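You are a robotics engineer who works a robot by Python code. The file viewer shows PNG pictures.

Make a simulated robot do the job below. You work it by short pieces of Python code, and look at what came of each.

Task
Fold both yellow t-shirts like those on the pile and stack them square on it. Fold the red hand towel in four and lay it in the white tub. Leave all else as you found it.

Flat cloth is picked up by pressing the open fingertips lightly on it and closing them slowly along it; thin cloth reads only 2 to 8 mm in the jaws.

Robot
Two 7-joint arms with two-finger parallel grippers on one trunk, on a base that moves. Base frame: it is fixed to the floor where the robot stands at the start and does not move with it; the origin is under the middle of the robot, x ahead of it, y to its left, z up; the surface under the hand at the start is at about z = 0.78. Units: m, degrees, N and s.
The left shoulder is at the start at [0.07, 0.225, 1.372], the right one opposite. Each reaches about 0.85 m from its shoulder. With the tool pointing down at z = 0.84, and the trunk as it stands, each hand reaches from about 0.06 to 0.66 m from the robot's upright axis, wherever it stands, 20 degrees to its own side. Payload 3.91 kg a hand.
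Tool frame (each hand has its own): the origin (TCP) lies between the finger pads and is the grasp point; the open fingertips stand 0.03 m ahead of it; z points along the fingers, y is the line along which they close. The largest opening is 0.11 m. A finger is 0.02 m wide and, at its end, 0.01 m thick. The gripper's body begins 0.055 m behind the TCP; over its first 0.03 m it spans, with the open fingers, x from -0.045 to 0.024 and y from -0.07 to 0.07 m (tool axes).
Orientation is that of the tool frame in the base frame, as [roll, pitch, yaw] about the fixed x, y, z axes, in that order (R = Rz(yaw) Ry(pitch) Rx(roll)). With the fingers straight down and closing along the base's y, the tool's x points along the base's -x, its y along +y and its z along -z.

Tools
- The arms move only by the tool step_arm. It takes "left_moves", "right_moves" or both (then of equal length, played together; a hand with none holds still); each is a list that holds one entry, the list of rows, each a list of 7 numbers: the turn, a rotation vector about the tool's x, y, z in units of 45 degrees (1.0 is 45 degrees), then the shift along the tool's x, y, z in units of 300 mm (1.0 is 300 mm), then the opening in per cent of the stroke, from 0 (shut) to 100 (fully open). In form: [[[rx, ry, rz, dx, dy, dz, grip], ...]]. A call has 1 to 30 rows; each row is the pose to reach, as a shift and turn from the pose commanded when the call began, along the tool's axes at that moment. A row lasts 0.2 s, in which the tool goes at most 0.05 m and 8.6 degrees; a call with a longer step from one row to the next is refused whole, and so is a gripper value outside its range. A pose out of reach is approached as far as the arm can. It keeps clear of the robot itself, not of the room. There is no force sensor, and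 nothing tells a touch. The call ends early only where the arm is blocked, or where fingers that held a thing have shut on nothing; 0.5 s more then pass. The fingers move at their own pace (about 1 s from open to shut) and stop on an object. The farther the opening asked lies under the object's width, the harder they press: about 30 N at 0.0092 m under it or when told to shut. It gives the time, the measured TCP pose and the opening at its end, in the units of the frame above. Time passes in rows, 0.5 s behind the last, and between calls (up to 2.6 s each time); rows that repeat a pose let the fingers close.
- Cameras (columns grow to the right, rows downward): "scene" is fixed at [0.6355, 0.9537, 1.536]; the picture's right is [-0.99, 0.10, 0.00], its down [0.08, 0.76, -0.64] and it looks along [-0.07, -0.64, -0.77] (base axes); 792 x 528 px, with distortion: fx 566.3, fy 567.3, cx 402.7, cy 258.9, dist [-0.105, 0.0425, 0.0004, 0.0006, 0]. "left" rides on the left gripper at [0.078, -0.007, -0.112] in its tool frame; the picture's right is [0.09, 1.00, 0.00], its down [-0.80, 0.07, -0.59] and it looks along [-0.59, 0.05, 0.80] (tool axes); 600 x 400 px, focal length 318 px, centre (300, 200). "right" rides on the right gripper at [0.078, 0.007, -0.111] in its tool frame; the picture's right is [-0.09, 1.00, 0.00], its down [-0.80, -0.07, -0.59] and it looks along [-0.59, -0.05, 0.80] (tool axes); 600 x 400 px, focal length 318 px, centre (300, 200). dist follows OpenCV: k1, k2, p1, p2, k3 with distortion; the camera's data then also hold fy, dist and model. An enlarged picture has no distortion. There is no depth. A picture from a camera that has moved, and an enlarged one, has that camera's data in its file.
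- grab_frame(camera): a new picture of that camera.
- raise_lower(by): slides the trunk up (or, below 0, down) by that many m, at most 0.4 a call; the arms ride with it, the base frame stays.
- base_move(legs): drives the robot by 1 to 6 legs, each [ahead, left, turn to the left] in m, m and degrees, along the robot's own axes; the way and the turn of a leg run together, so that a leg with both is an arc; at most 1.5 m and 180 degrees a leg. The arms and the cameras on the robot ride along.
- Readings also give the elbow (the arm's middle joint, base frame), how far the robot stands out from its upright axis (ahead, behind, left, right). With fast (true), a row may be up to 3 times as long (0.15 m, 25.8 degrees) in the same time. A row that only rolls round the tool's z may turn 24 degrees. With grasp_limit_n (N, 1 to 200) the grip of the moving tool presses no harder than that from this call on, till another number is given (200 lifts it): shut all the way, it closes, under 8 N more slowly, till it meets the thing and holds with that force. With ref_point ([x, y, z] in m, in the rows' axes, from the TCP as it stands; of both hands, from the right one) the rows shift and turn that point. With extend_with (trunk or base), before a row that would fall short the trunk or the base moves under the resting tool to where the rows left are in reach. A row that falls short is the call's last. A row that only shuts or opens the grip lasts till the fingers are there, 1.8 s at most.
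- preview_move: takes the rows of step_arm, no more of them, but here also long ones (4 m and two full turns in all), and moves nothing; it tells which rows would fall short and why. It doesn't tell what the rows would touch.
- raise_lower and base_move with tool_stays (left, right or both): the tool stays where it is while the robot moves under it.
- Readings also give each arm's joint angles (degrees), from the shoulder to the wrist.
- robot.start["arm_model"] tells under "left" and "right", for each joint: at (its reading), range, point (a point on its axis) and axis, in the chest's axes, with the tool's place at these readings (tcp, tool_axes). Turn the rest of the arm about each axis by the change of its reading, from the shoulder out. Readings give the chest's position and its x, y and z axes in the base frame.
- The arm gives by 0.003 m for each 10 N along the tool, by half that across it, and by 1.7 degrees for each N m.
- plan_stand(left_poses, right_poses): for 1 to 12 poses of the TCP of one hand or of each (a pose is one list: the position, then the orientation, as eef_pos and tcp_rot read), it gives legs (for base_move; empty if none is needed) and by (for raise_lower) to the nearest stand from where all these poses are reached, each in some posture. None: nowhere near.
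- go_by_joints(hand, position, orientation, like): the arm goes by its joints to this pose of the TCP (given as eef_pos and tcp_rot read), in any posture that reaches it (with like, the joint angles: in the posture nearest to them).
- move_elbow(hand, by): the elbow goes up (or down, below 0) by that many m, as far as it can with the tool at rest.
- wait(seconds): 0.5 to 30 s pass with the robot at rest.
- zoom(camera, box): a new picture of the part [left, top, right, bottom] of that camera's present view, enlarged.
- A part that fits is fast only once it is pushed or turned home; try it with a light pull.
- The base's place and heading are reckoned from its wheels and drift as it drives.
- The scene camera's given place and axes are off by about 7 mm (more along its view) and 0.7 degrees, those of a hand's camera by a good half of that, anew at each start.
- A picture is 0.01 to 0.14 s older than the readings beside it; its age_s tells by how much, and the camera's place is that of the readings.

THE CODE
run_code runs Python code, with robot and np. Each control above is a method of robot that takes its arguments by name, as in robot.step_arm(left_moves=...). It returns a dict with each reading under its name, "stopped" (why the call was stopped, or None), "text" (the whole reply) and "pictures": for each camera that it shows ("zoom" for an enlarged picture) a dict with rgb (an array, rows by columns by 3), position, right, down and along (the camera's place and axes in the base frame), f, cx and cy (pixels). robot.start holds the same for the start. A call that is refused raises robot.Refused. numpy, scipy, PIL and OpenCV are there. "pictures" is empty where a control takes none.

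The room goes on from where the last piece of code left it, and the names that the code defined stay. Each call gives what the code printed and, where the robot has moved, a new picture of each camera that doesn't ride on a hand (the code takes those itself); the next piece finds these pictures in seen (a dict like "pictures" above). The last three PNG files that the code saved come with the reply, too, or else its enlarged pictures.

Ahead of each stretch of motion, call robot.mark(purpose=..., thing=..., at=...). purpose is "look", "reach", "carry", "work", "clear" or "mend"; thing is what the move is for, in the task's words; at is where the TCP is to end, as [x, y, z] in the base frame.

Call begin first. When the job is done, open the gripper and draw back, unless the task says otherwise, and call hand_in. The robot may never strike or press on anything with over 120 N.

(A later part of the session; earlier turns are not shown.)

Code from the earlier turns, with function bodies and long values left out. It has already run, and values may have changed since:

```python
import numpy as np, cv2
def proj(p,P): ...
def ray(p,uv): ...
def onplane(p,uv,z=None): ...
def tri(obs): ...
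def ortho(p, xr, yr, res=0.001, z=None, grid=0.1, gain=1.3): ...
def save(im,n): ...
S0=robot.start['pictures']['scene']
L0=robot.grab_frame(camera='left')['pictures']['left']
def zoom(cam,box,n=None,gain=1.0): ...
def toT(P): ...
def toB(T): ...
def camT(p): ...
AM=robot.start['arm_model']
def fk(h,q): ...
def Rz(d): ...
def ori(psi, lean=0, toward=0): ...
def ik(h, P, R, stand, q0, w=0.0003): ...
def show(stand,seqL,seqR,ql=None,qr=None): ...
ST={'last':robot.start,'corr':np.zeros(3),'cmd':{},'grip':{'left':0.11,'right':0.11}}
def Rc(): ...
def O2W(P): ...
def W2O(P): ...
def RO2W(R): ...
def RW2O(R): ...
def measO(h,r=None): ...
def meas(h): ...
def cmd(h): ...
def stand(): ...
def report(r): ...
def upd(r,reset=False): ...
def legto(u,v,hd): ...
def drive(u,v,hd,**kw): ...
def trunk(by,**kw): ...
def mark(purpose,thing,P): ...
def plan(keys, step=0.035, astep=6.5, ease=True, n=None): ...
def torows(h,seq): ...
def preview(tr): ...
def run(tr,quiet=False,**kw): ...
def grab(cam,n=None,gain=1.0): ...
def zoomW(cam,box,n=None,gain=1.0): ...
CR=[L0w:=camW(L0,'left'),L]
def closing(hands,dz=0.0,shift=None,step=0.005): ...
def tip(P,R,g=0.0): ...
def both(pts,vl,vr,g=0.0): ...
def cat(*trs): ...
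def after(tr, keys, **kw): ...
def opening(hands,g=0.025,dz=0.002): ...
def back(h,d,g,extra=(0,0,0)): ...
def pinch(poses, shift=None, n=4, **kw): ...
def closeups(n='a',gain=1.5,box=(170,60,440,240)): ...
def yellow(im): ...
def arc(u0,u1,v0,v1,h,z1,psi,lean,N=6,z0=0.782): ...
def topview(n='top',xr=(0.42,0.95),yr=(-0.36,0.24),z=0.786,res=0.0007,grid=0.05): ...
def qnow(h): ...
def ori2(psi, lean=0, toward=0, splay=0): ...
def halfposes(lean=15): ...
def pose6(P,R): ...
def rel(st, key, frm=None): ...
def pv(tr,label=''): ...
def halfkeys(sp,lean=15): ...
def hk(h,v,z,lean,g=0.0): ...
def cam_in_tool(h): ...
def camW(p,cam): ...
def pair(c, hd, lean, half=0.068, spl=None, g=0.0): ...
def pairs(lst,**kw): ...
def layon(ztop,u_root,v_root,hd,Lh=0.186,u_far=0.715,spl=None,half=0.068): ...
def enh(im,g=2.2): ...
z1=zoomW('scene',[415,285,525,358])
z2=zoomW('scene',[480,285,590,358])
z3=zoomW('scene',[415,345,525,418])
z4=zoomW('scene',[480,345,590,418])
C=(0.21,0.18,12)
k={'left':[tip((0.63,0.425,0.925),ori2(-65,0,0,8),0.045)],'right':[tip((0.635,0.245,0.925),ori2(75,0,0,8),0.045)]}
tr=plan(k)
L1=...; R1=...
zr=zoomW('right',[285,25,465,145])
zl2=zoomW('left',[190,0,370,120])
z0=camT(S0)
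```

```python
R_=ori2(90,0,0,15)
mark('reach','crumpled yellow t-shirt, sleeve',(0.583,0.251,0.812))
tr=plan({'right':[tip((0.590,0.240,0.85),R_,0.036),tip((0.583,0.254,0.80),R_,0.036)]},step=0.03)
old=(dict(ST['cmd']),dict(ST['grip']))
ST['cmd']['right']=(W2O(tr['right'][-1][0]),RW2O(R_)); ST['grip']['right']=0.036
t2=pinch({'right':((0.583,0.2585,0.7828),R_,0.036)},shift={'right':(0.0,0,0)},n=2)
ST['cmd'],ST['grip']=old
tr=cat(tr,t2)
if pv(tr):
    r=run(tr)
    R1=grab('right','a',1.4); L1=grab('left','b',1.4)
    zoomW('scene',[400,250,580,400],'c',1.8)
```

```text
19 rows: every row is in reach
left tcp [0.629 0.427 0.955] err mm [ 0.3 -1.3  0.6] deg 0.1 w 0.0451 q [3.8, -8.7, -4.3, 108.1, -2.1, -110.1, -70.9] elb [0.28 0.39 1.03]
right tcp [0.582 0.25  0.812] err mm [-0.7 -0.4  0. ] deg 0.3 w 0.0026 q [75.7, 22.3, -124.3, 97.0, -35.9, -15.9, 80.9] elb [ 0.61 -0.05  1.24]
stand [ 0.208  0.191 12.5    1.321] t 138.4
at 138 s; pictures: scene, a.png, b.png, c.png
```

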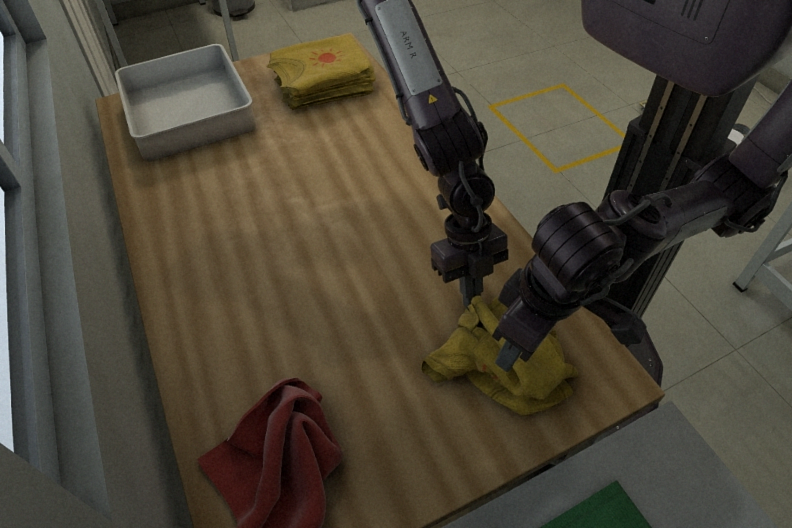

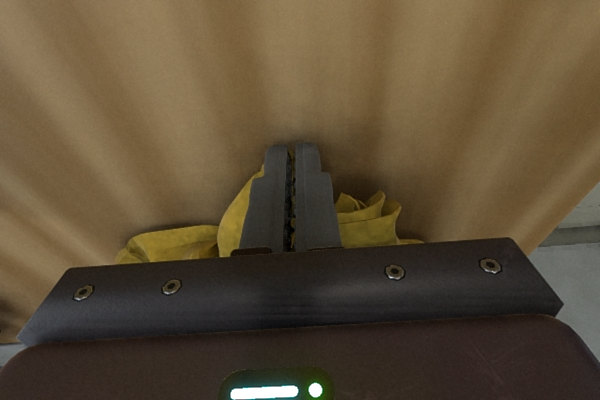

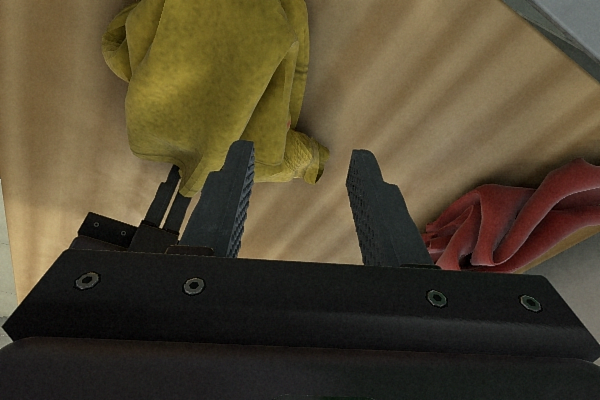

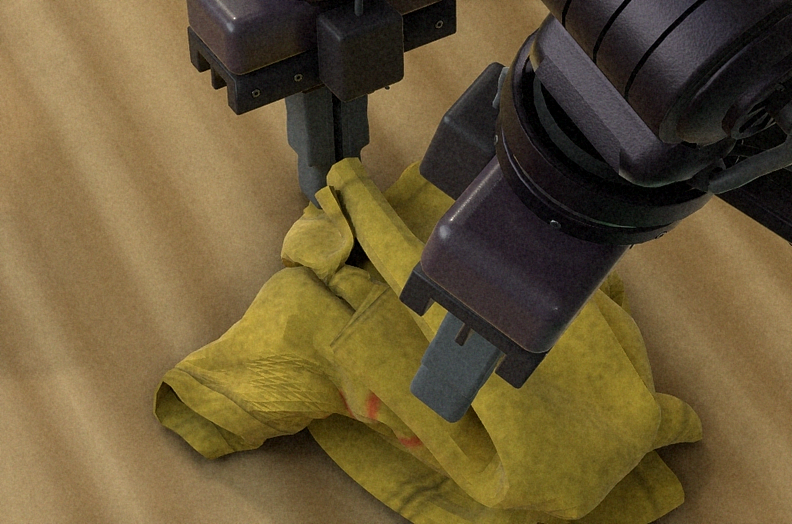

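```python
mark('work','crumpled yellow t-shirt, draw out the sleeve',(0.68,0.09,0.90))
tr=plan({'right':[tip((0.61,0.20,0.805),ori2(95,0,0,18)),tip((0.68,0.10,0.87),ori2(110,0,0,20))]},step=0.025)
if pv(tr):
    r=run(tr)
    R1=grab('right',None); L1=grab('left',None)
    save(np.clip(np.hstack([L1['rgb'],R1['rgb']])*1.3,0,255).astype(np.uint8),'a.png')
    zs=zoomW('scene',[340,200,580,400],'c',1.8)
```

```text
12 rows: every row is in reach
left tcp [0.629 0.427 0.955] err mm [ 0.5 -2.   0.6] deg 0.2 w 0.0451 q [3.7, -8.7, -4.3, 107.9, -2.1, -109.9, -70.9] elb [0.28 0.39 1.03]
right tcp [0.683 0.089 0.898] err mm [-0.2 -1.3 -0.1] deg 0.3 w 0.0026 q [89.1, 52.1, -122.8, 99.1, -44.5, 10.1, 38.5] elb [ 0.57 -0.19  1.31]
stand [ 0.208  0.191 12.5    1.322] t 141.7
at 144 s; pictures: scene, a.png, c.png
```

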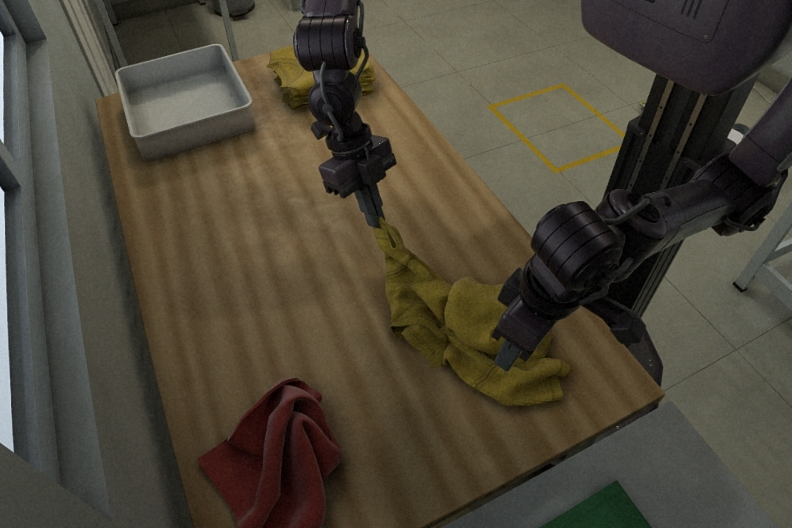

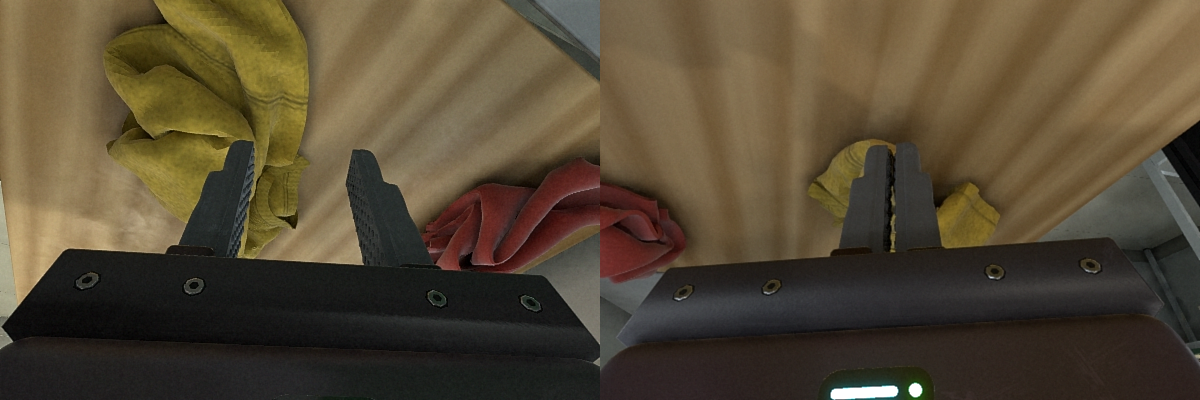

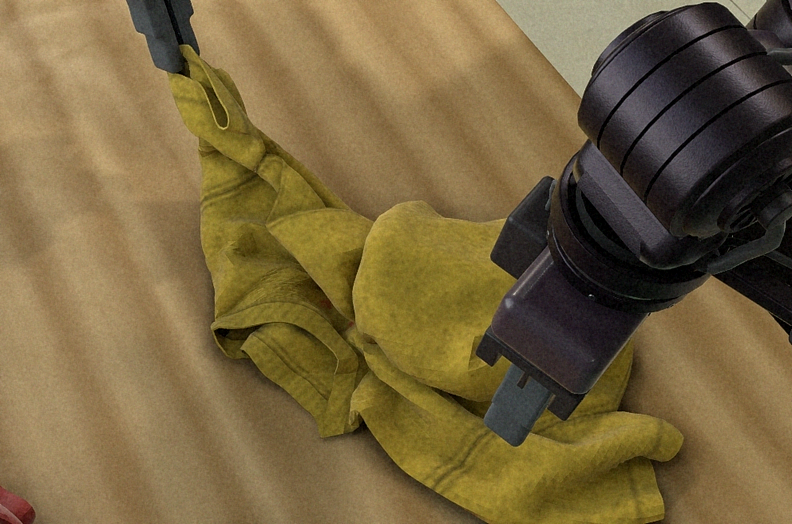

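```python
zs=zoomW('scene',[360,230,590,410],'a',1.8)
save(np.hstack([ortho(x,(0.48,0.76),(0.08,0.5),0.0007,z=0.788,grid=0.04) for x in (L1,zs)]),'c.png')
zl2=zoomW('left',[150,40,390,260],'b',1.5)
```

```text
at 148 s; pictures: a.png, c.png, b.png
```

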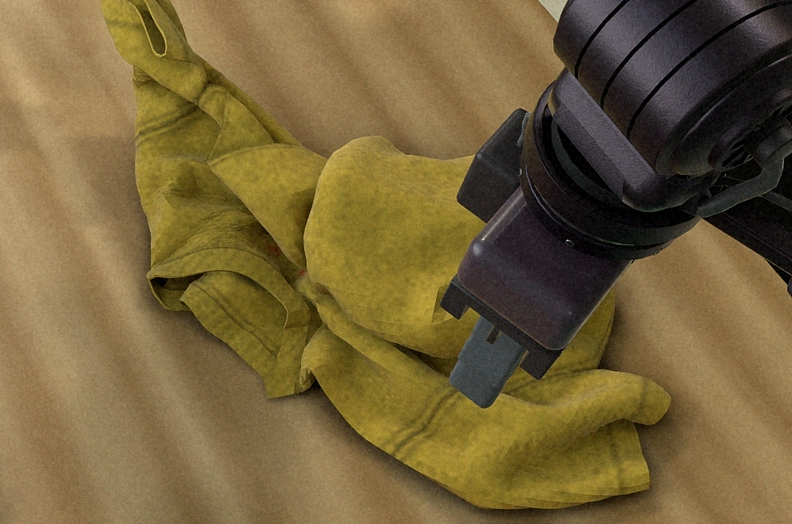

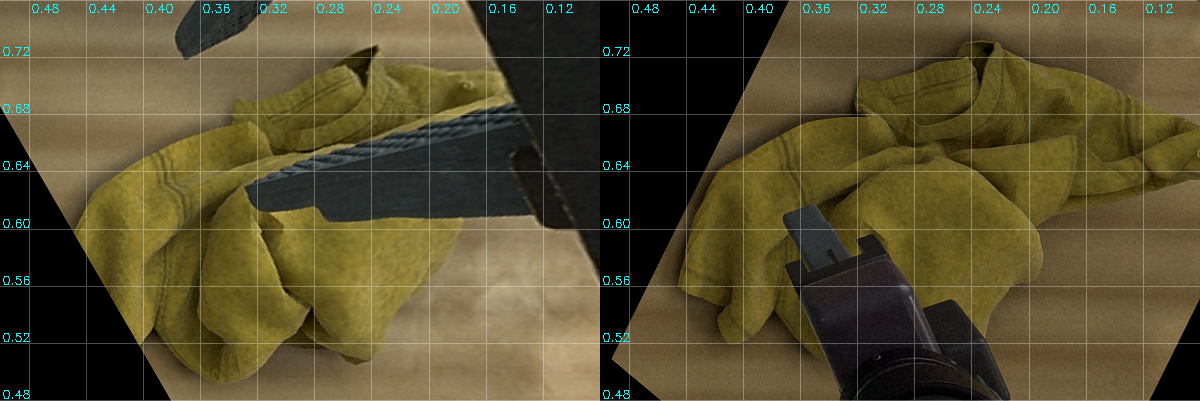

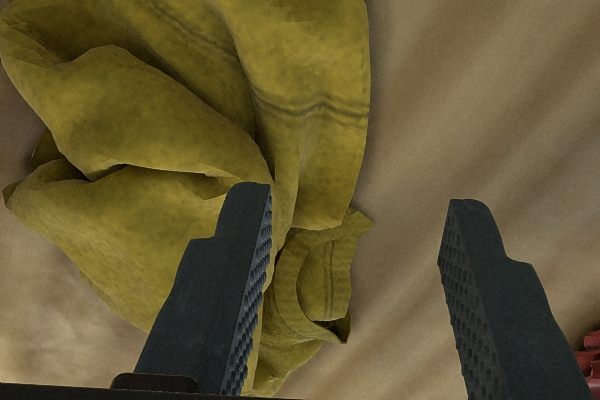

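```python
mark('reach','crumpled yellow t-shirt, shoulders',(0.69,0.15,0.86))
RL=ori2(-70,-2,20,3)
P0,R0_=cmd('left')
tr=plan({'right':[tip((0.675,0.06,0.80),ori2(100,0,0,15))],'left':[tip((0.638,0.40,0.885),ori2(-68,0,0,5),0.04)]},step=0.025)
for g in (0.024,0.026,0.028):
    P,R,_=tr['right'][-1]; tr['right'].append((P+[0,0,0.0005],R,g)); P,R,gl=tr['left'][-1]; tr['left'].append((P+[0.0005,-0.002,-0.003],R,gl))
tr=after(tr,{'right':[tip((0.677,0.055,0.845),ori2(95,0,0,12),0.034),tip((0.69,0.14,0.85),ori2(80,0,0,5),0.034)],'left':[tip((0.643,0.383,0.86),RL,0.036),tip((0.647,0.369,0.835),RL,0.034)]},step=0.03)
if pv(tr):
    r=run(tr)
    R1=grab('right',None); L1=grab('left',None)
    save(np.clip(np.hstack([L1['rgb'],R1['rgb']])*1.3,0,255).astype(np.uint8),'a.png')
    save(np.hstack([ortho(L1,(0.56,0.78),(0.26,0.46),0.0004,z=0.788,grid=0.02),ortho(R1,(0.56,0.78),(0.04,0.26),0.0004,z=0.788,grid=0.02)]),'c.png')
```

```text
15 rows: every row is in reach
left tcp [0.648 0.37  0.865] err mm [ 0.9 -0.7  0.3] deg 0.2 w 0.0331 q [6.5, -5.8, -15.4, 90.4, -3.0, -98.8, -63.6] elb [0.29 0.41 1.02]
right tcp [0.689 0.137 0.88 ] err mm [-0.3  0.  -0.3] deg 0.2 w 0.0329 q [85.0, 37.3, -117.2, 96.4, -55.3, -6.4, 80.2] elb [ 0.61 -0.12  1.29]
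stand [ 0.208  0.191 12.5    1.318] t 152.7
at 153 s; pictures: scene, a.png, c.png
```

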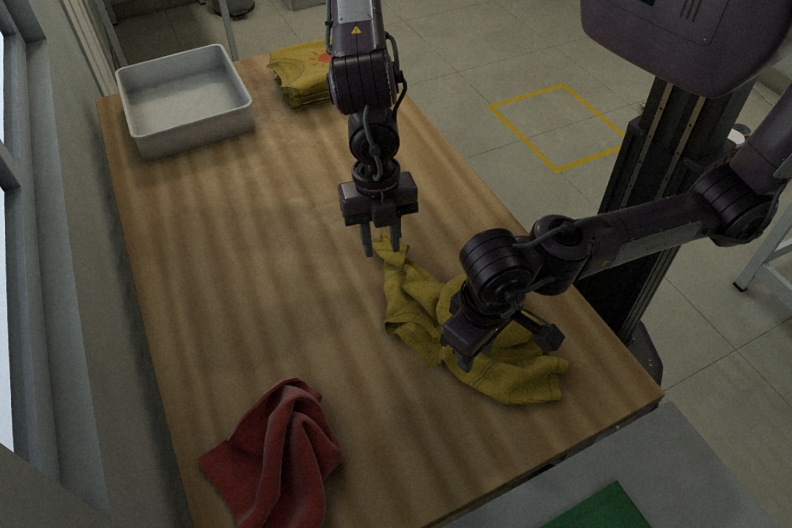

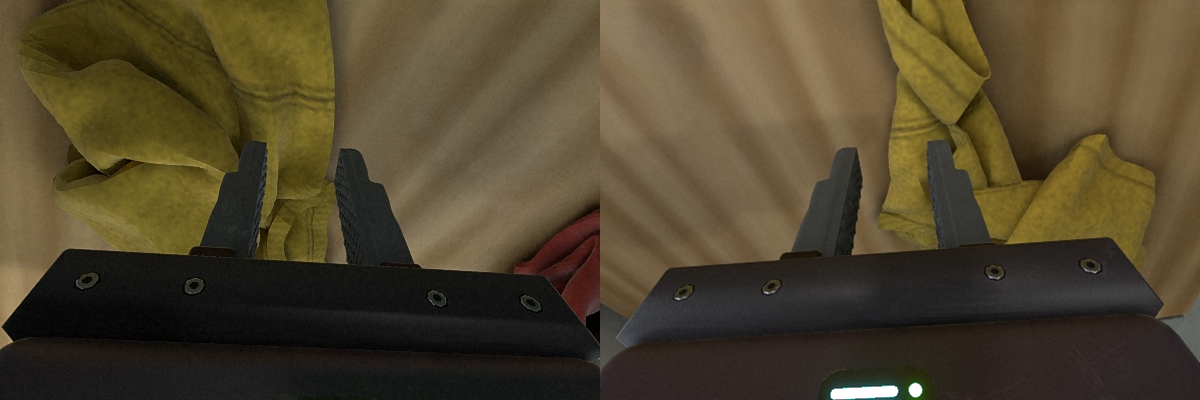

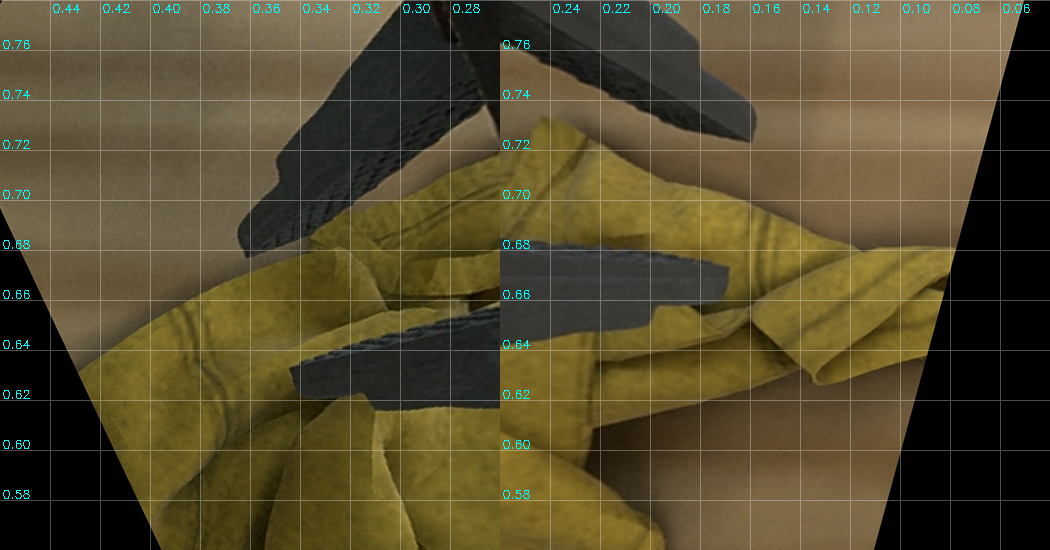

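```python
RL=ori2(-70,-2,20,2); RR=ori2(69,-2,-21,2)
dl=Rz(20)@np.array([-0.009,0,0]); dr=Rz(-21)@np.array([-0.009,0,0])
mark('reach','crumpled yellow t-shirt, shoulders',(0.68,0.177,0.811))
tr=pinch({'left':((0.6523,0.3674,0.7808),RL,0.033),'right':((0.6885,0.174,0.7808),RR,0.033)},shift={'left':dl,'right':dr},n=6)
if pv(tr):
    r=run(tr); closeups()
```

```text
16 rows: every row is in reach
left tcp [0.647 0.365 0.814] err mm [ 2.4 -0.4  2.6] deg 0.1 w 0.0043 q [6.7, -4.8, -17.1, 82.2, -2.9, -90.8, -62.0] elb [0.29 0.41 1.02]
right tcp [0.681 0.176 0.814] err mm [0.8 0.5 2.5] deg 0.2 w 0.0046 q [74.5, 25.8, -114.9, 81.8, -54.5, -7.6, 89.5] elb [ 0.61 -0.06  1.24]
stand [ 0.208  0.191 12.5    1.318] t 156.5
at 158 s; pictures: scene, a.png
```

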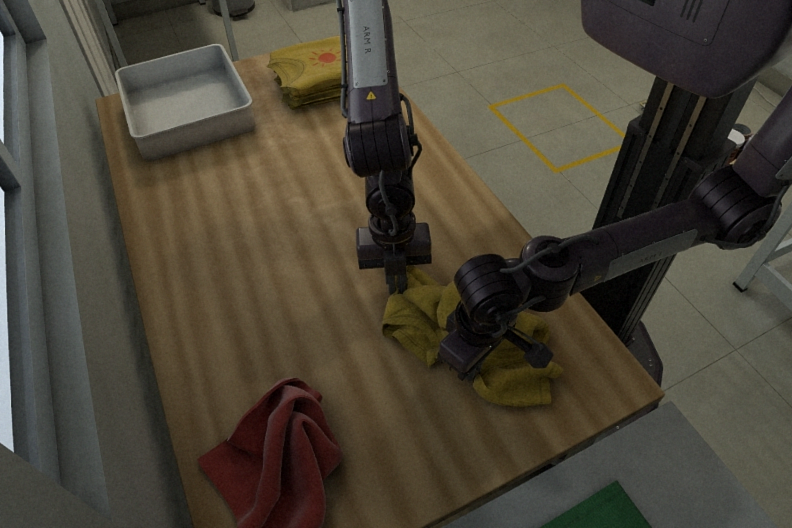

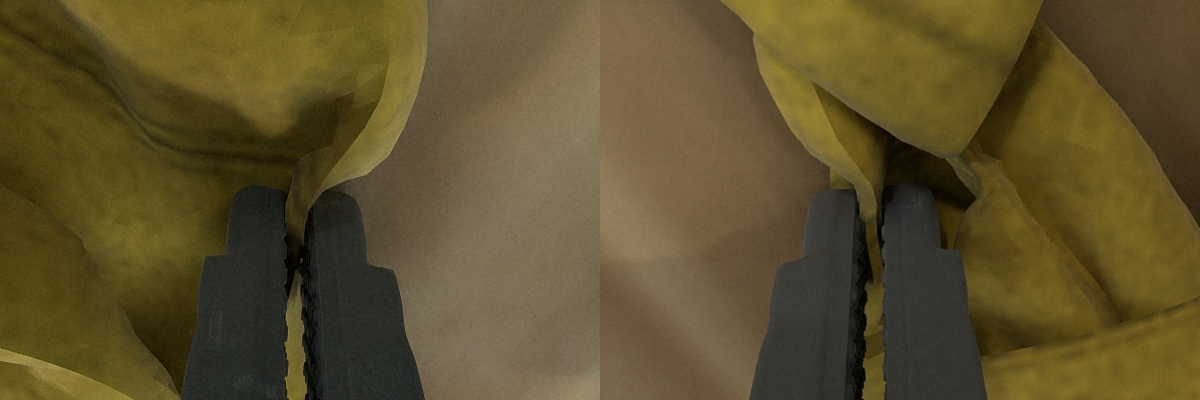

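```python
s22={'left':20,'right':20}
def mix(lst):
    ps=[pair(c,hd,lean,half=hf,spl={'left':s_,'right':s_}) for c,hd,lean,hf,s_ in lst]; return {h:[p[h] for p in ps] for h in ('left','right')}
k=mix([((0.68,0.255,0.92),12,10,0.112,10),((0.73,0.22,1.08),16,30,0.122,18),((0.76,0.20,1.21),22,45,0.124,20)])
tr=plan(k,step=0.035)
if pv(tr):
    mark('work','crumpled yellow t-shirt, lift and spread',k['left'][-1][0])
    r=run(tr)
    R1=grab('right',None); L1=grab('left',None)
    save(np.clip(np.hstack([L1['rgb'],R1['rgb']])*1.3,0,255).astype(np.uint8),'a.png')
```

```text
19 rows: every row is in reach
left tcp [0.692 0.315 1.23 ] err mm [ 1.1 -1.6  0.2] deg 0.5 w 0.0025 q [26.4, -1.5, -30.8, 127.2, 1.2, -103.8, -56.4] elb [0.38 0.44 1.06]
right tcp [0.792 0.067 1.23 ] err mm [ 0.2 -0.6 -0. ] deg 0.3 w 0.0045 q [120.6, 78.8, -106.1, 117.0, -51.1, 7.7, 27.2] elb [ 0.46 -0.28  1.36]
stand [ 0.208  0.191 12.5    1.321] t 162.8
at 164 s; pictures: scene, a.png
```

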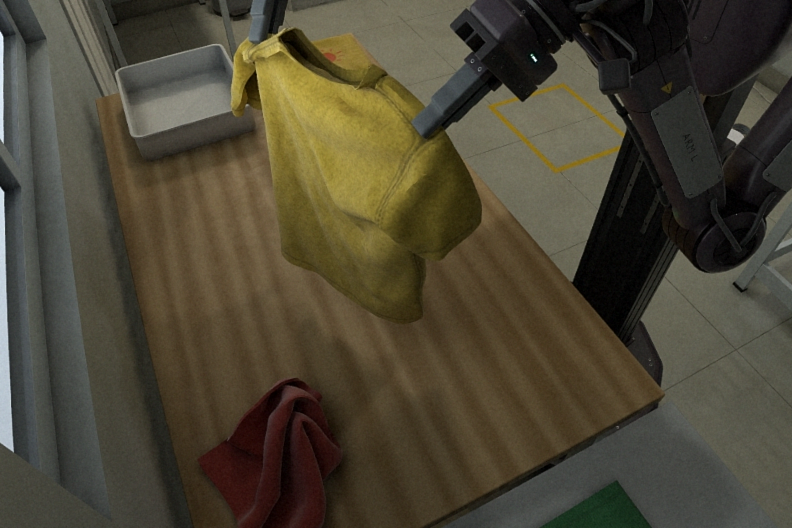

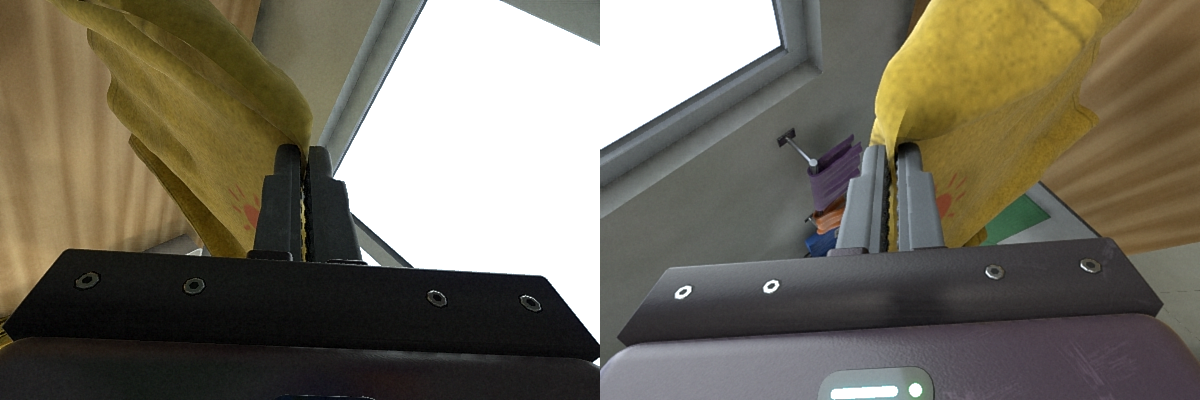

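```python
zs=zoomW('scene',[150,0,570,330],'a',1.5)
zs2=zoomW('scene',[205,0,385,130],'b',1.3)
a=zoomW('left',[40,0,400,260]); b=zoomW('right',[200,0,560,260]); save(np.clip(np.hstack([a['rgb']*2.0,b['rgb']*1.1]),0,255).astype(np.uint8),'c.png')
```

```text
at 165 s; pictures: a.png, b.png, c.png
```

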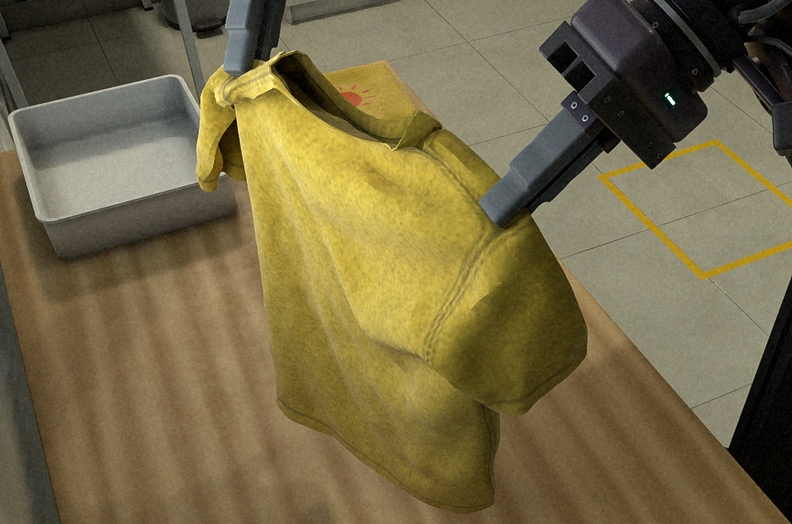

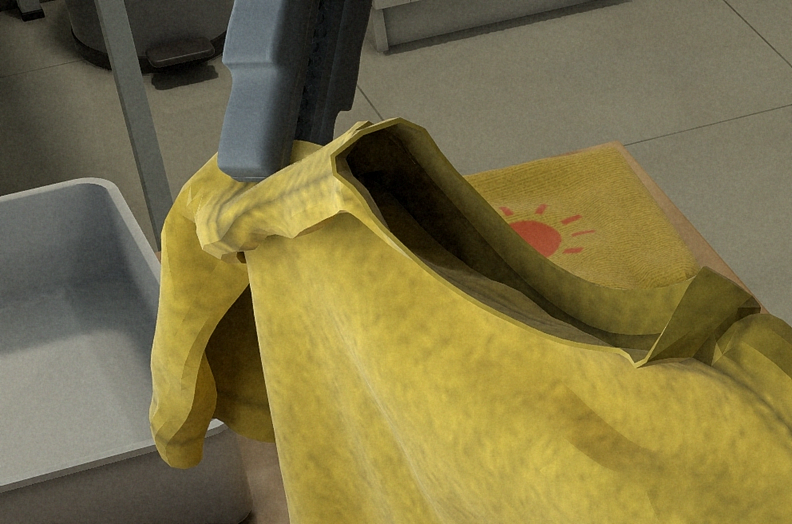

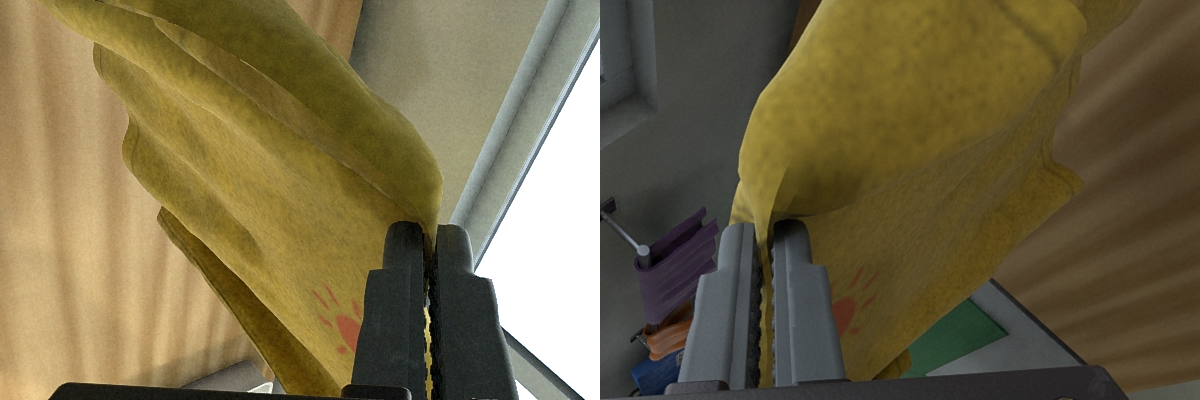

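```python
D=(-0.08,0.15,-15)
def along(st,d,z,lat=0): return np.array([st[0],st[1],z])+Rz(st[2])@np.array([d,lat,0])
k=mix([(along(D,0.46,1.17,-0.02),-13,38,0.121,20),(along(D,0.44,0.99),-15,20,0.121,20),(along(D,0.53,0.87),-15,5,0.121,18),(along(D,0.60,0.797),-15,-8,0.121,15)])
ok=pv(plan({h:[rel(D,x) for x in k[h]] for h in k}))
if ok:
    mark('work','crumpled yellow t-shirt, spread it flat',(0.37,0.17,1.02))
    r=drive(*D)
    D=stand()[:3]
    k=mix([(along(D,0.46,1.17,-0.02),D[2]+2,38,0.121,20),(along(D,0.44,0.99),D[2],20,0.121,20)])
    tr=plan(k,step=0.03)
    if pv(tr): r=run(tr)
    zs=zoomW('scene',[380,40,700,300],'a',1.5)
```

```text
21 rows: left hand would fall short: row 16, 17, 18, 19, 20, 21 (row 16: the arm would meet the robot's body; short by 0.034 m and 3.0 degrees; another posture of the arm reaches the last pose; with extend_with the robot looks for a place from which the rows are in reach)
at 165 s; pictures: scene
```

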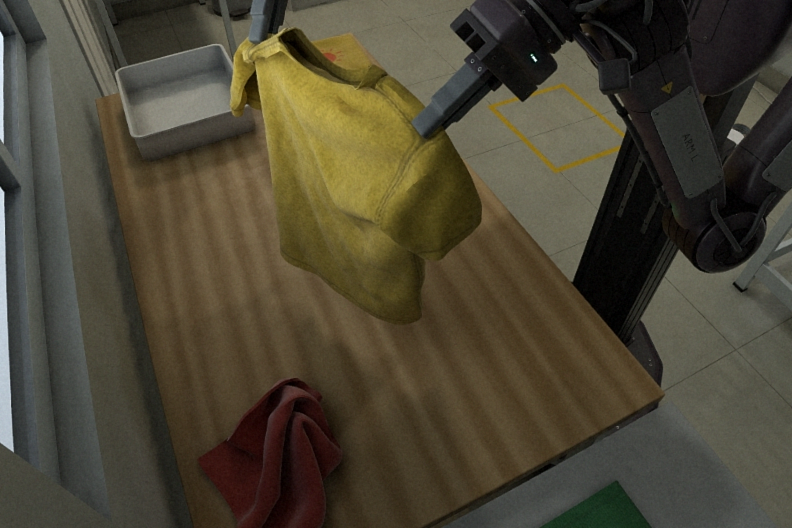

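```python
for l1,l2,l3,d3,s3 in ((25,15,0,0.60,12),(30,20,0,0.60,8),(30,18,-5,0.60,5),(30,22,5,0.61,12)):
    k=mix([(along(D,0.46,1.17,-0.02),-13,40,0.121,20),(along(D,0.44,0.99),-15,l1,0.121,18),(along(D,0.53,0.87),-15,l2,0.121,14),(along(D,d3,0.797),-15,l3,0.121,s3)])
    ok=pv(plan({h:[rel(D,x) for x in k[h]] for h in k}),str((l1,l2,l3,d3,s3)))
```

```text
(25, 15, 0, 0.6, 12) 21 rows: left hand would fall short: row 15, 16, 17, 18, 19, 20, 21 (row 15: the arm would meet the robot's body; short by 0.025 m and 2.0 degrees; another posture of the arm reaches the last pose; with extend_with the robot looks for a place from which the rows are in reach)
(30, 20, 0, 0.6, 8) 21 rows: left hand would fall short: row 13, 14, 15, 16, 17, 18, 19, 20, 21 (row 13: the arm would meet the robot's body; short by 0.02 m and 1.0 degrees; another posture of the arm reaches the last pose; with extend_with the robot looks for a place from which the rows are in reach)
(30, 18, -5, 0.6, 5) 22 rows: left hand would fall short: row 14, 15, 16, 17, 18, 19, 20, 21, 22 (row 14: the arm would meet the robot's body; short by 0.034 m and 3.0 degrees; another posture of the arm reaches the last pose; with extend_with the robot looks for a place from which the rows are in reach)
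(30, 22, 5, 0.61, 12) 22 rows: left hand would fall short: row 14, 15, 16, 17, 18, 19, 20, 21, 22 (row 14: the arm would meet the robot's body; short by 0.032 m and 2.0 degrees; another posture of the arm reaches the last pose; with extend_with the robot looks for a place from which the rows are in reach)
at 165 s; pictures: scene
```

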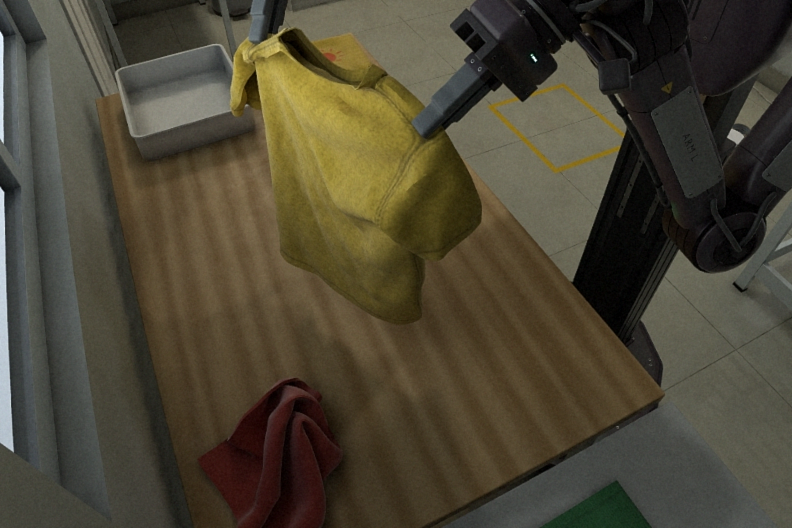

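```python
for d1,l1,l2,l3,d3,s3 in ((0.50,20,5,-5,0.61,15),(0.50,12,0,-8,0.61,20),(0.53,20,5,-5,0.62,15),(0.46,8,0,-8,0.60,20)):
    k=mix([(along(D,d1+0.02,1.15,-0.02),-13,38,0.121,20),(along(D,d1,0.99),-15,l1,0.121,20),(along(D,(d1+d3)/2+0.01,0.87),-15,l2,0.121,18),(along(D,d3,0.797),-15,l3,0.121,s3)])
    ok=pv(plan({h:[rel(D,x) for x in k[h]] for h in k}),str((d1,l1,l2,l3,d3,s3)))
```

```text
(0.5, 20, 5, -5, 0.61, 15) 19 rows: left hand would fall short: row 14, 15, 16, 17, 18, 19 (row 14: the arm would meet the robot's body; short by 0.01 m and 1.0 degrees; another posture of the arm reaches the last pose; with extend_with the robot looks for a place from which the rows are in reach)
(0.5, 12, 0, -8, 0.61, 20) 19 rows: left hand would fall short: row 14, 15, 16, 17, 18, 19 (row 14: the arm would meet the robot's body; short by 0.008 m and 1.0 degrees; another posture of the arm reaches the last pose; with extend_with the robot looks for a place from which the rows are in reach)
(0.53, 20, 5, -5, 0.62, 15) 18 rows: left hand would fall short: row 13, 14, 15, 16, 17, 18 (row 13: the arm would meet the robot's body; short by 0.01 m and 1.0 degrees; another posture of the arm reaches the last pose; with extend_with the robot looks for a place from which the rows are in reach)
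(0.46, 8, 0, -8, 0.6, 20) 20 rows: left hand would fall short: row 14, 16, 17, 18, 19, 20 (row 14: the arm would meet the robot's body; short by 0.01 m and 1.0 degrees; another posture of the arm reaches the last pose; with extend_with the robot looks for a place from which the rows are in reach)
at 165 s; pictures: scene
```

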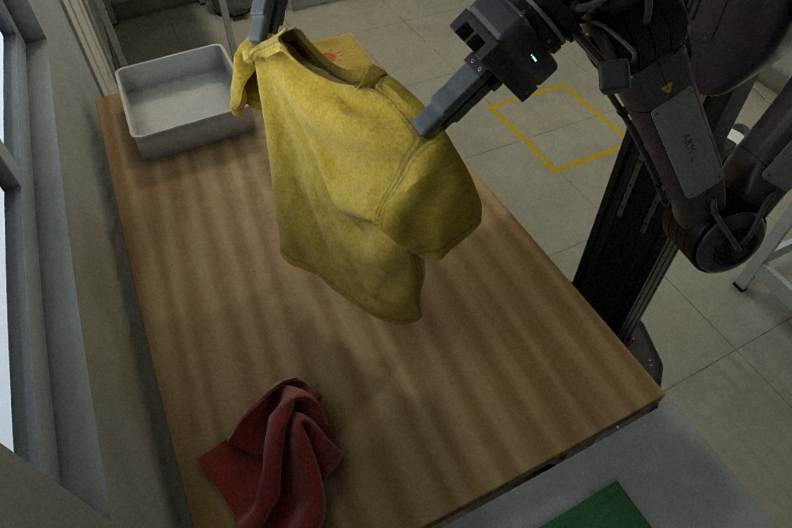

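```python
mark('work','crumpled yellow t-shirt, spread it flat',cmd('left')[0])
r=robot.move_elbow(hand='left',by=0.28); upd(r); print(r['text'][:200]); report(r)
k=mix([(along(D,0.46,1.17,-0.02),-13,38,0.121,20),(along(D,0.44,0.99),-15,20,0.121,20),(along(D,0.53,0.87),-15,5,0.121,18),(along(D,0.60,0.797),-15,-8,0.121,15)])
ok=pv(plan({h:[rel(D,x) for x in k[h]] for h in k}))
```

```text
t: 166.9
left_eef_pos: [0.5261, 0.5303, 1.2302]
left_tcp_rot: [133.6, 13.9, 117.9]
left_gripper_width: 0.0025
left_joint angles: [61.8, 20.6, -69.3, 121.6, 82.3, -115.7, -90.2]
left_elbow: [0.22, 0.68
left tcp [0.693 0.316 1.23 ] err mm [ 1.3 -1.5  0.3] deg 0.5 w 0.0025 q [61.8, 20.6, -69.3, 121.6, 82.3, -115.7, -90.2] elb [0.46 0.57 1.19]
right tcp [0.792 0.067 1.23 ] err mm [ 0.1 -0.9 -0.3] deg 0.3 w 0.0045 q [120.5, 79.0, -106.1, 117.1, -51.1, 7.6, 27.1] elb [ 0.46 -0.28  1.36]
stand [ 0.208  0.191 12.5    1.321] t 166.9
 21 rows: left hand would fall short: row 16, 17, 18, 19, 20, 21 (row 16: the arm would meet the robot's body; short by 0.032 m and 3.0 degrees; another posture of the arm reaches the last pose; with extend_with the robot looks for a place from which the rows are in reach)
at 167 s; pictures: scene
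```

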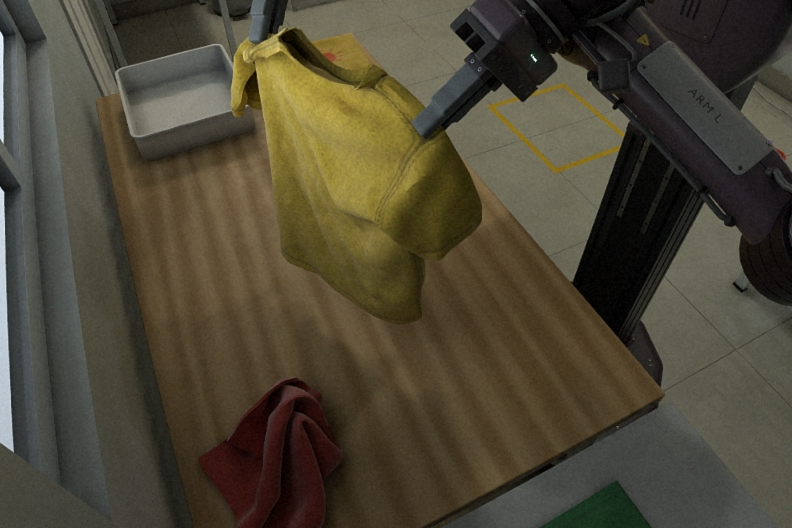

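```python
def manifold(h,key,st):
    sols=[]
    rng=np.random.default_rng(0); rg=np.array(AM[h]['range'])
    for i in range(60):
        q0=rng.uniform(rg[:,0],rg[:,1]); q0[2]=rng.uniform(-140,0); q0[3]=rng.uniform(40,130); q0[1]=rng.uniform(-20,80); q0[0]=rng.uniform(-20,130)
        q,e,a,pts=ik(h,key[0],key[1],st,q0,w=0.00005)
        if e<0.001 and a<0.3: sols.append((round(pts[3][2],2),q.round(0).tolist()))
    sols.sort(); out=[]
    for s_ in sols:
        if not out or np.abs(np.array(s_[1])-np.array(out[-1][1])).max()>18: out.append(s_)
    return out
st=(*D,1.321)
for nm,x in (('low lean20',(along(D,0.44,0.99),-15,20,0.121,20)),('low lean40',(along(D,0.50,0.99),-15,40,0.121,15)),('mid',(along(D,0.53,0.87),-15,5,0.121,18))):
    print(nm)
    for s_ in manifold('left',mix([x])['left'][0],st): print('  ',s_)
```

```text
low lean20
   (np.float64(1.02), [-3.0, -5.0, -13.0, 125.0, 46.0, -104.0, -125.0])
   (np.float64(1.02), [1.0, 4.0, -20.0, 124.0, 65.0, -108.0, -133.0])
   (np.float64(1.03), [-7.0, -16.0, -4.0, 127.0, 20.0, -102.0, -113.0])
   (np.float64(1.03), [6.0, 12.0, -26.0, 122.0, 80.0, -112.0, -139.0])
   (np.float64(1.04), [-8.0, -20.0, -1.0, 127.0, 10.0, -101.0, -108.0])
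   (np.float64(1.15), [30.0, 48.0, -34.0, 122.0, -81.0, -30.0, 41.0])
   (np.float64(1.22), [48.0, 58.0, -58.0, 123.0, -68.0, -23.0, 46.0])
   (np.float64(1.26), [65.0, 62.0, -77.0, 124.0, -60.0, -20.0, 49.0])
   (np.float64(1.3), [81.0, 62.0, -96.0, 125.0, -53.0, -17.0, 52.0])
   (np.float64(1.36), [107.0, 57.0, -126.0, 126.0, -40.0, -13.0, 58.0])
   (np.float64(1.47), [-50.0, 144.0, 23.0, 127.0, -15.0, -8.0, 69.0])
low lean40
   (np.float64(1.03), [-9.0, -12.0, 6.0, 123.0, -43.0, -73.0, -61.0])
   (np.float64(1.04), [-12.0, -20.0, 3.0, 125.0, -18.0, -75.0, -90.0])
   (np.float64(1.04), [1.0, 22.0, -8.0, 122.0, -60.0, -60.0, -11.0])
   (np.float64(1.15), [23.0, 51.0, -39.0, 123.0, -49.0, -47.0, 15.0])
   (np.float64(1.2), [41.0, 59.0, -60.0, 123.0, -43.0, -43.0, 23.0])
   (np.float64(1.24), [58.0, 61.0, -80.0, 124.0, -38.0, -41.0, 30.0])
   (np.float64(1.28), [75.0, 61.0, -99.0, 124.0, -34.0, -39.0, 35.0])
   (np.float64(1.36), [105.0, 52.0, -133.0, 124.0, -23.0, -35.0, 47.0])
mid
   (np.float64(1.05), [14.0, -17.0, 10.0, 87.0, 2.0, -96.0, -99.0])
   (np.float64(1.05), [15.0, -15.0, 3.0, 85.0, 31.0, -96.0, -121.0])
   (np.float64(1.05), [16.0, -18.0, 18.0, 85.0, -29.0, -96.0, -75.0])
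   (np.float64(1.05), [16.0, -14.0, 1.0, 84.0, 39.0, -96.0, -127.0])
   (np.float64(1.05), [17.0, -18.0, 20.0, 84.0, -37.0, -96.0, -69.0])
   (np.float64(1.05), [18.0, -14.0, -0.0, 82.0, 50.0, -97.0, -136.0])
   (np.float64(1.06), [24.0, -12.0, -4.0, 73.0, 80.0, -98.0, -161.0])
   (np.float64(1.07), [26.0, -17.0, 31.0, 73.0, -81.0, -98.0, -32.0])
   (np.float64(1.12), [40.0, 27.0, -38.0, 73.0, -81.0, -33.0, 17.0])
   (np.float64(1.17), [50.0, 34.0, -60.0, 76.0, -72.0, -18.0, 25.0])
   (np.float64(1.21), [62.0, 37.0, -79.0, 78.0, -64.0, -8.0, 32.0])
   (np.float64(1.25), [74.0, 38.0, -99.0, 81.0, -54.0, 1.0, 41.0])
   (np.float64(1.3), [87.0, 34.0, -119.0, 83.0, -42.0, 9.0, 51.0])
   (np.float64(1.35), [99.0, 26.0, -142.0, 86.0, -24.0, 15.0, 64.0])
at 167 s; pictures: none, as the robot has not moved
```

```python
D=(-0.125,0.16,-15)
def kk(D): return mix([(along(D,0.52,1.13,-0.02),D[2]+2,45,0.121,18),(along(D,0.49,0.99),D[2],40,0.121,15)])
k=kk(D); ok=pv(plan({h:[rel(D,x) for x in k[h]] for h in k}))
if ok:
    mark('work','crumpled yellow t-shirt, spread it flat',(0.36,0.16,1.02))
    r=drive(*D)
    D=stand()[:3]; tr=plan(kk(D),step=0.03)
    if pv(tr): r=run(tr)
    zs=zoomW('scene',[380,40,700,300],'a',1.5)
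    k=mix([(along(D,0.55,0.88),D[2],20,0.121,15),(along(D,0.615,0.797),D[2],0,0.121,15)]); pv(plan(k))
```

```text
11 rows: left hand would fall short: row 9, 10, 11 (row 9: the arm would meet the robot's body; short by 0.03 m and 1.0 degrees; another posture of the arm reaches the last pose; with extend_with the robot looks for a place from which the rows are in reach)
at 167 s; pictures: scene
```

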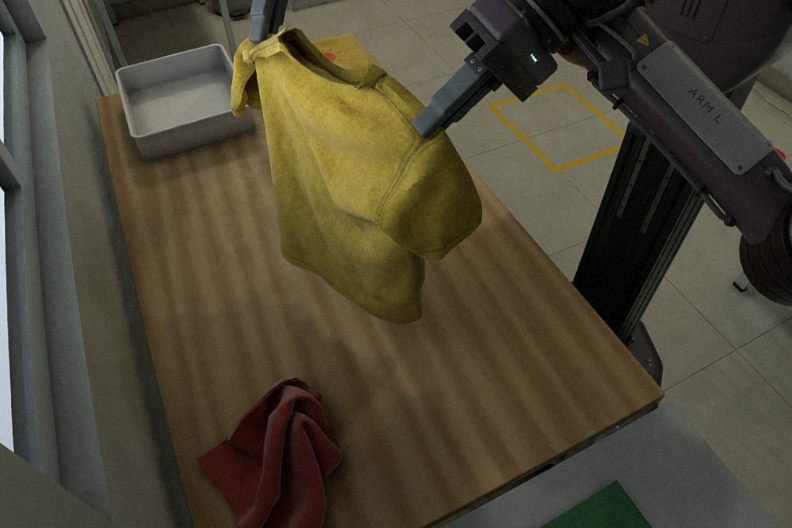

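```python
def mix2(lst):
    ps=[pair(c,hd,lean,half=hf,spl={'left':sl_,'right':sr_}) for c,hd,lean,hf,sl_,sr_ in lst]; return {h:[p[h] for p in ps] for h in ('left','right')}
for sL,lat,ln in ((5,0,40),(0,0,40),(-5,0,40),(0,0.06,40),(0,0.06,25),(5,0.1,30),(10,0.1,20)):
    k=mix2([(along(D,0.52,1.13,-0.02+lat),D[2]+2,45,0.121,sL+3,18),(along(D,0.49,0.99,lat),D[2],ln,0.121,sL,15),(along(D,0.55,0.88,lat),D[2],ln/2,0.121,sL,15),(along(D,0.615,0.797,lat),D[2],0,0.121,sL,15)])
    pv(plan({h:[rel(D,x) for x in k[h]] for h in k}),str((sL,lat,ln)))
```

```text
(5, 0, 40) 19 rows: every row is in reach
(0, 0, 40) 19 rows: every row is in reach
(-5, 0, 40) 19 rows: every row is in reach
(0, 0.06, 40) 21 rows: every row is in reach
(0, 0.06, 25) 20 rows: every row is in reach
(5, 0.1, 30) 22 rows: every row is in reach
(10, 0.1, 20) 22 rows: every row is in reach
at 167 s; pictures: scene
```

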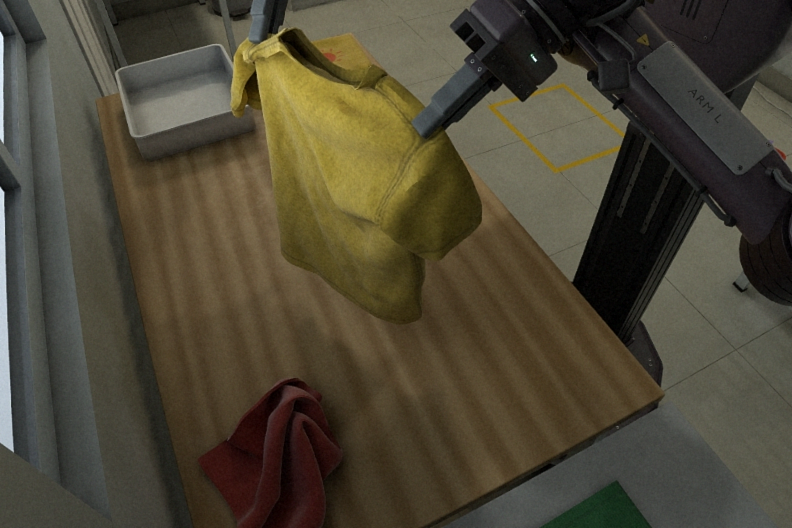

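```python
D=(-0.145,0.115,-15); lat=0.08
def kk(D): return mix2([(along(D,0.52,1.16,0.05),D[2]+2,42,0.121,8,18),(along(D,0.49,0.99,lat),D[2],30,0.121,5,15)])
def kk2(D): return mix2([(along(D,0.55,0.88,lat),D[2],15,0.121,5,15),(along(D,0.61,0.797,lat),D[2],0,0.121,5,15)])
k=kk(D); k2=kk2(D); ok=pv(plan({h:[rel(D,x) for x in k[h]+k2[h]] for h in k}))
if ok:
    mark('work','crumpled yellow t-shirt, spread it flat',(0.36,0.18,1.02))
    r=drive(*D)
    D=stand()[:3]; tr=plan(kk(D),step=0.03)
    if pv(tr): r=run(tr)
    zs=zoomW('scene',[380,40,700,300],'a',1.5)
    pv(plan(kk2(D)))
```

```text
21 rows: every row is in reach
left tcp [ 0.34  -0.005  1.231] err mm [0. 0. 0.] deg 0.0 w 0.0025 q [61.9, 20.8, -69.7, 121.7, 82.0, -115.1, -89.3] elb [0.26 0.33 1.19]
right tcp [ 0.309 -0.271  1.23 ] err mm [0. 0. 0.] deg 0.0 w 0.0045 q [120.4, 79.3, -106.1, 117.1, -50.8, 7.7, 26.9] elb [-0.15 -0.42  1.35]
stand [ -0.144   0.114 -15.8     1.321] t 170.2
 15 rows: every row is in reach
left tcp [0.368 0.18  1.015] err mm [-0.7  0.1 -0.6] deg 0.2 w 0.0025 q [1.1, 8.4, -18.5, 123.0, 65.4, -92.9, -135.4] elb [0.02 0.34 1.02]
right tcp [ 0.301 -0.062  1.015] err mm [ 0.8  0.4 -0.2] deg 0.3 w 0.0045 q [98.4, 36.4, -116.0, 118.9, -45.4, -29.7, 69.3] elb [ 0.06 -0.35  1.35]
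stand [ -0.144   0.114 -15.8     1.322] t 175.0
 9 rows: every row is in reach
at 175 s; pictures: scene, a.png
```

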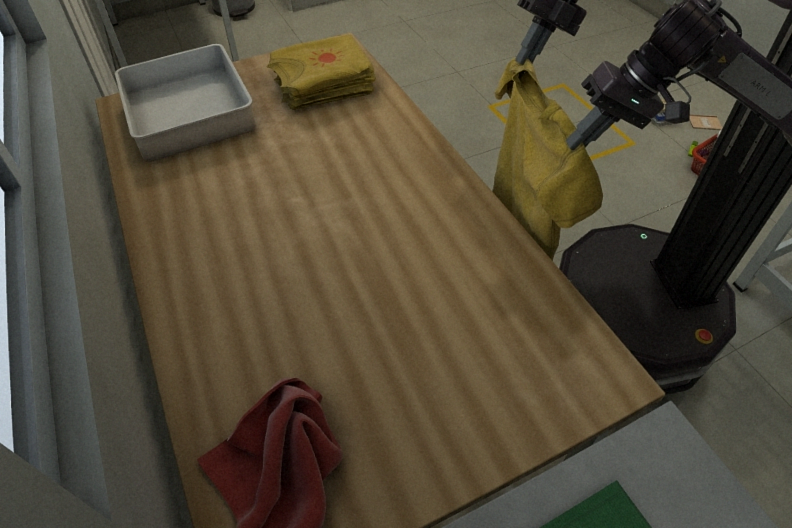

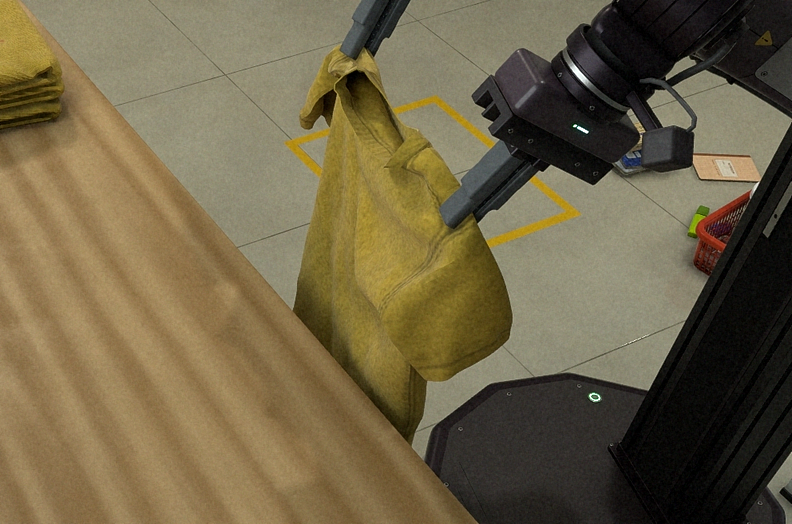

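```python
mark('work','crumpled yellow t-shirt, spread it flat',(0.91,0.04,0.83))
e=along(D,0.425,0); r=drive(e[0],e[1],D[2])
D=stand()[:3]; tr=plan(kk2(D),step=0.025)
if pv(tr): r=run(tr)
zs=topview(xr=(0.4,1.05),yr=(-0.42,0.3),res=0.0009)
R1=grab('right',None); L1=grab('left',None)
save(np.clip(np.hstack([L1['rgb'],R1['rgb']])*1.3,0,255).astype(np.uint8),'a.png')
```

```text
left tcp [0.777 0.076 1.016] err mm [0. 0. 0.] deg 0.0 w 0.0025 q [1.0, 8.7, -18.7, 123.3, 65.5, -93.1, -135.1] elb [0.43 0.24 1.02]
right tcp [ 0.712 -0.167  1.015] err mm [0. 0. 0.] deg 0.0 w 0.0045 q [98.5, 36.5, -116.0, 119.2, -45.5, -29.8, 69.4] elb [ 0.47 -0.45  1.35]
stand [  0.267   0.006 -15.1     1.322] t 178.5
 13 rows: every row is in reach
left tcp [0.908 0.043 0.827] err mm [-0.8 -1.   0.1] deg 0.4 w 0.0025 q [39.3, -9.5, 10.1, 42.3, 40.9, -77.1, -132.2] elb [0.58 0.11 1.1 ]
right tcp [ 0.843 -0.199  0.826] err mm [-0.1  0.4  0.2] deg 0.2 w 0.0044 q [72.4, -2.9, -124.7, 26.9, -45.6, 30.2, 46.0] elb [ 0.55 -0.27  1.22]
stand [  0.267   0.006 -15.1     1.322] t 182.9
at 183 s; pictures: scene, top.png, a.png
```

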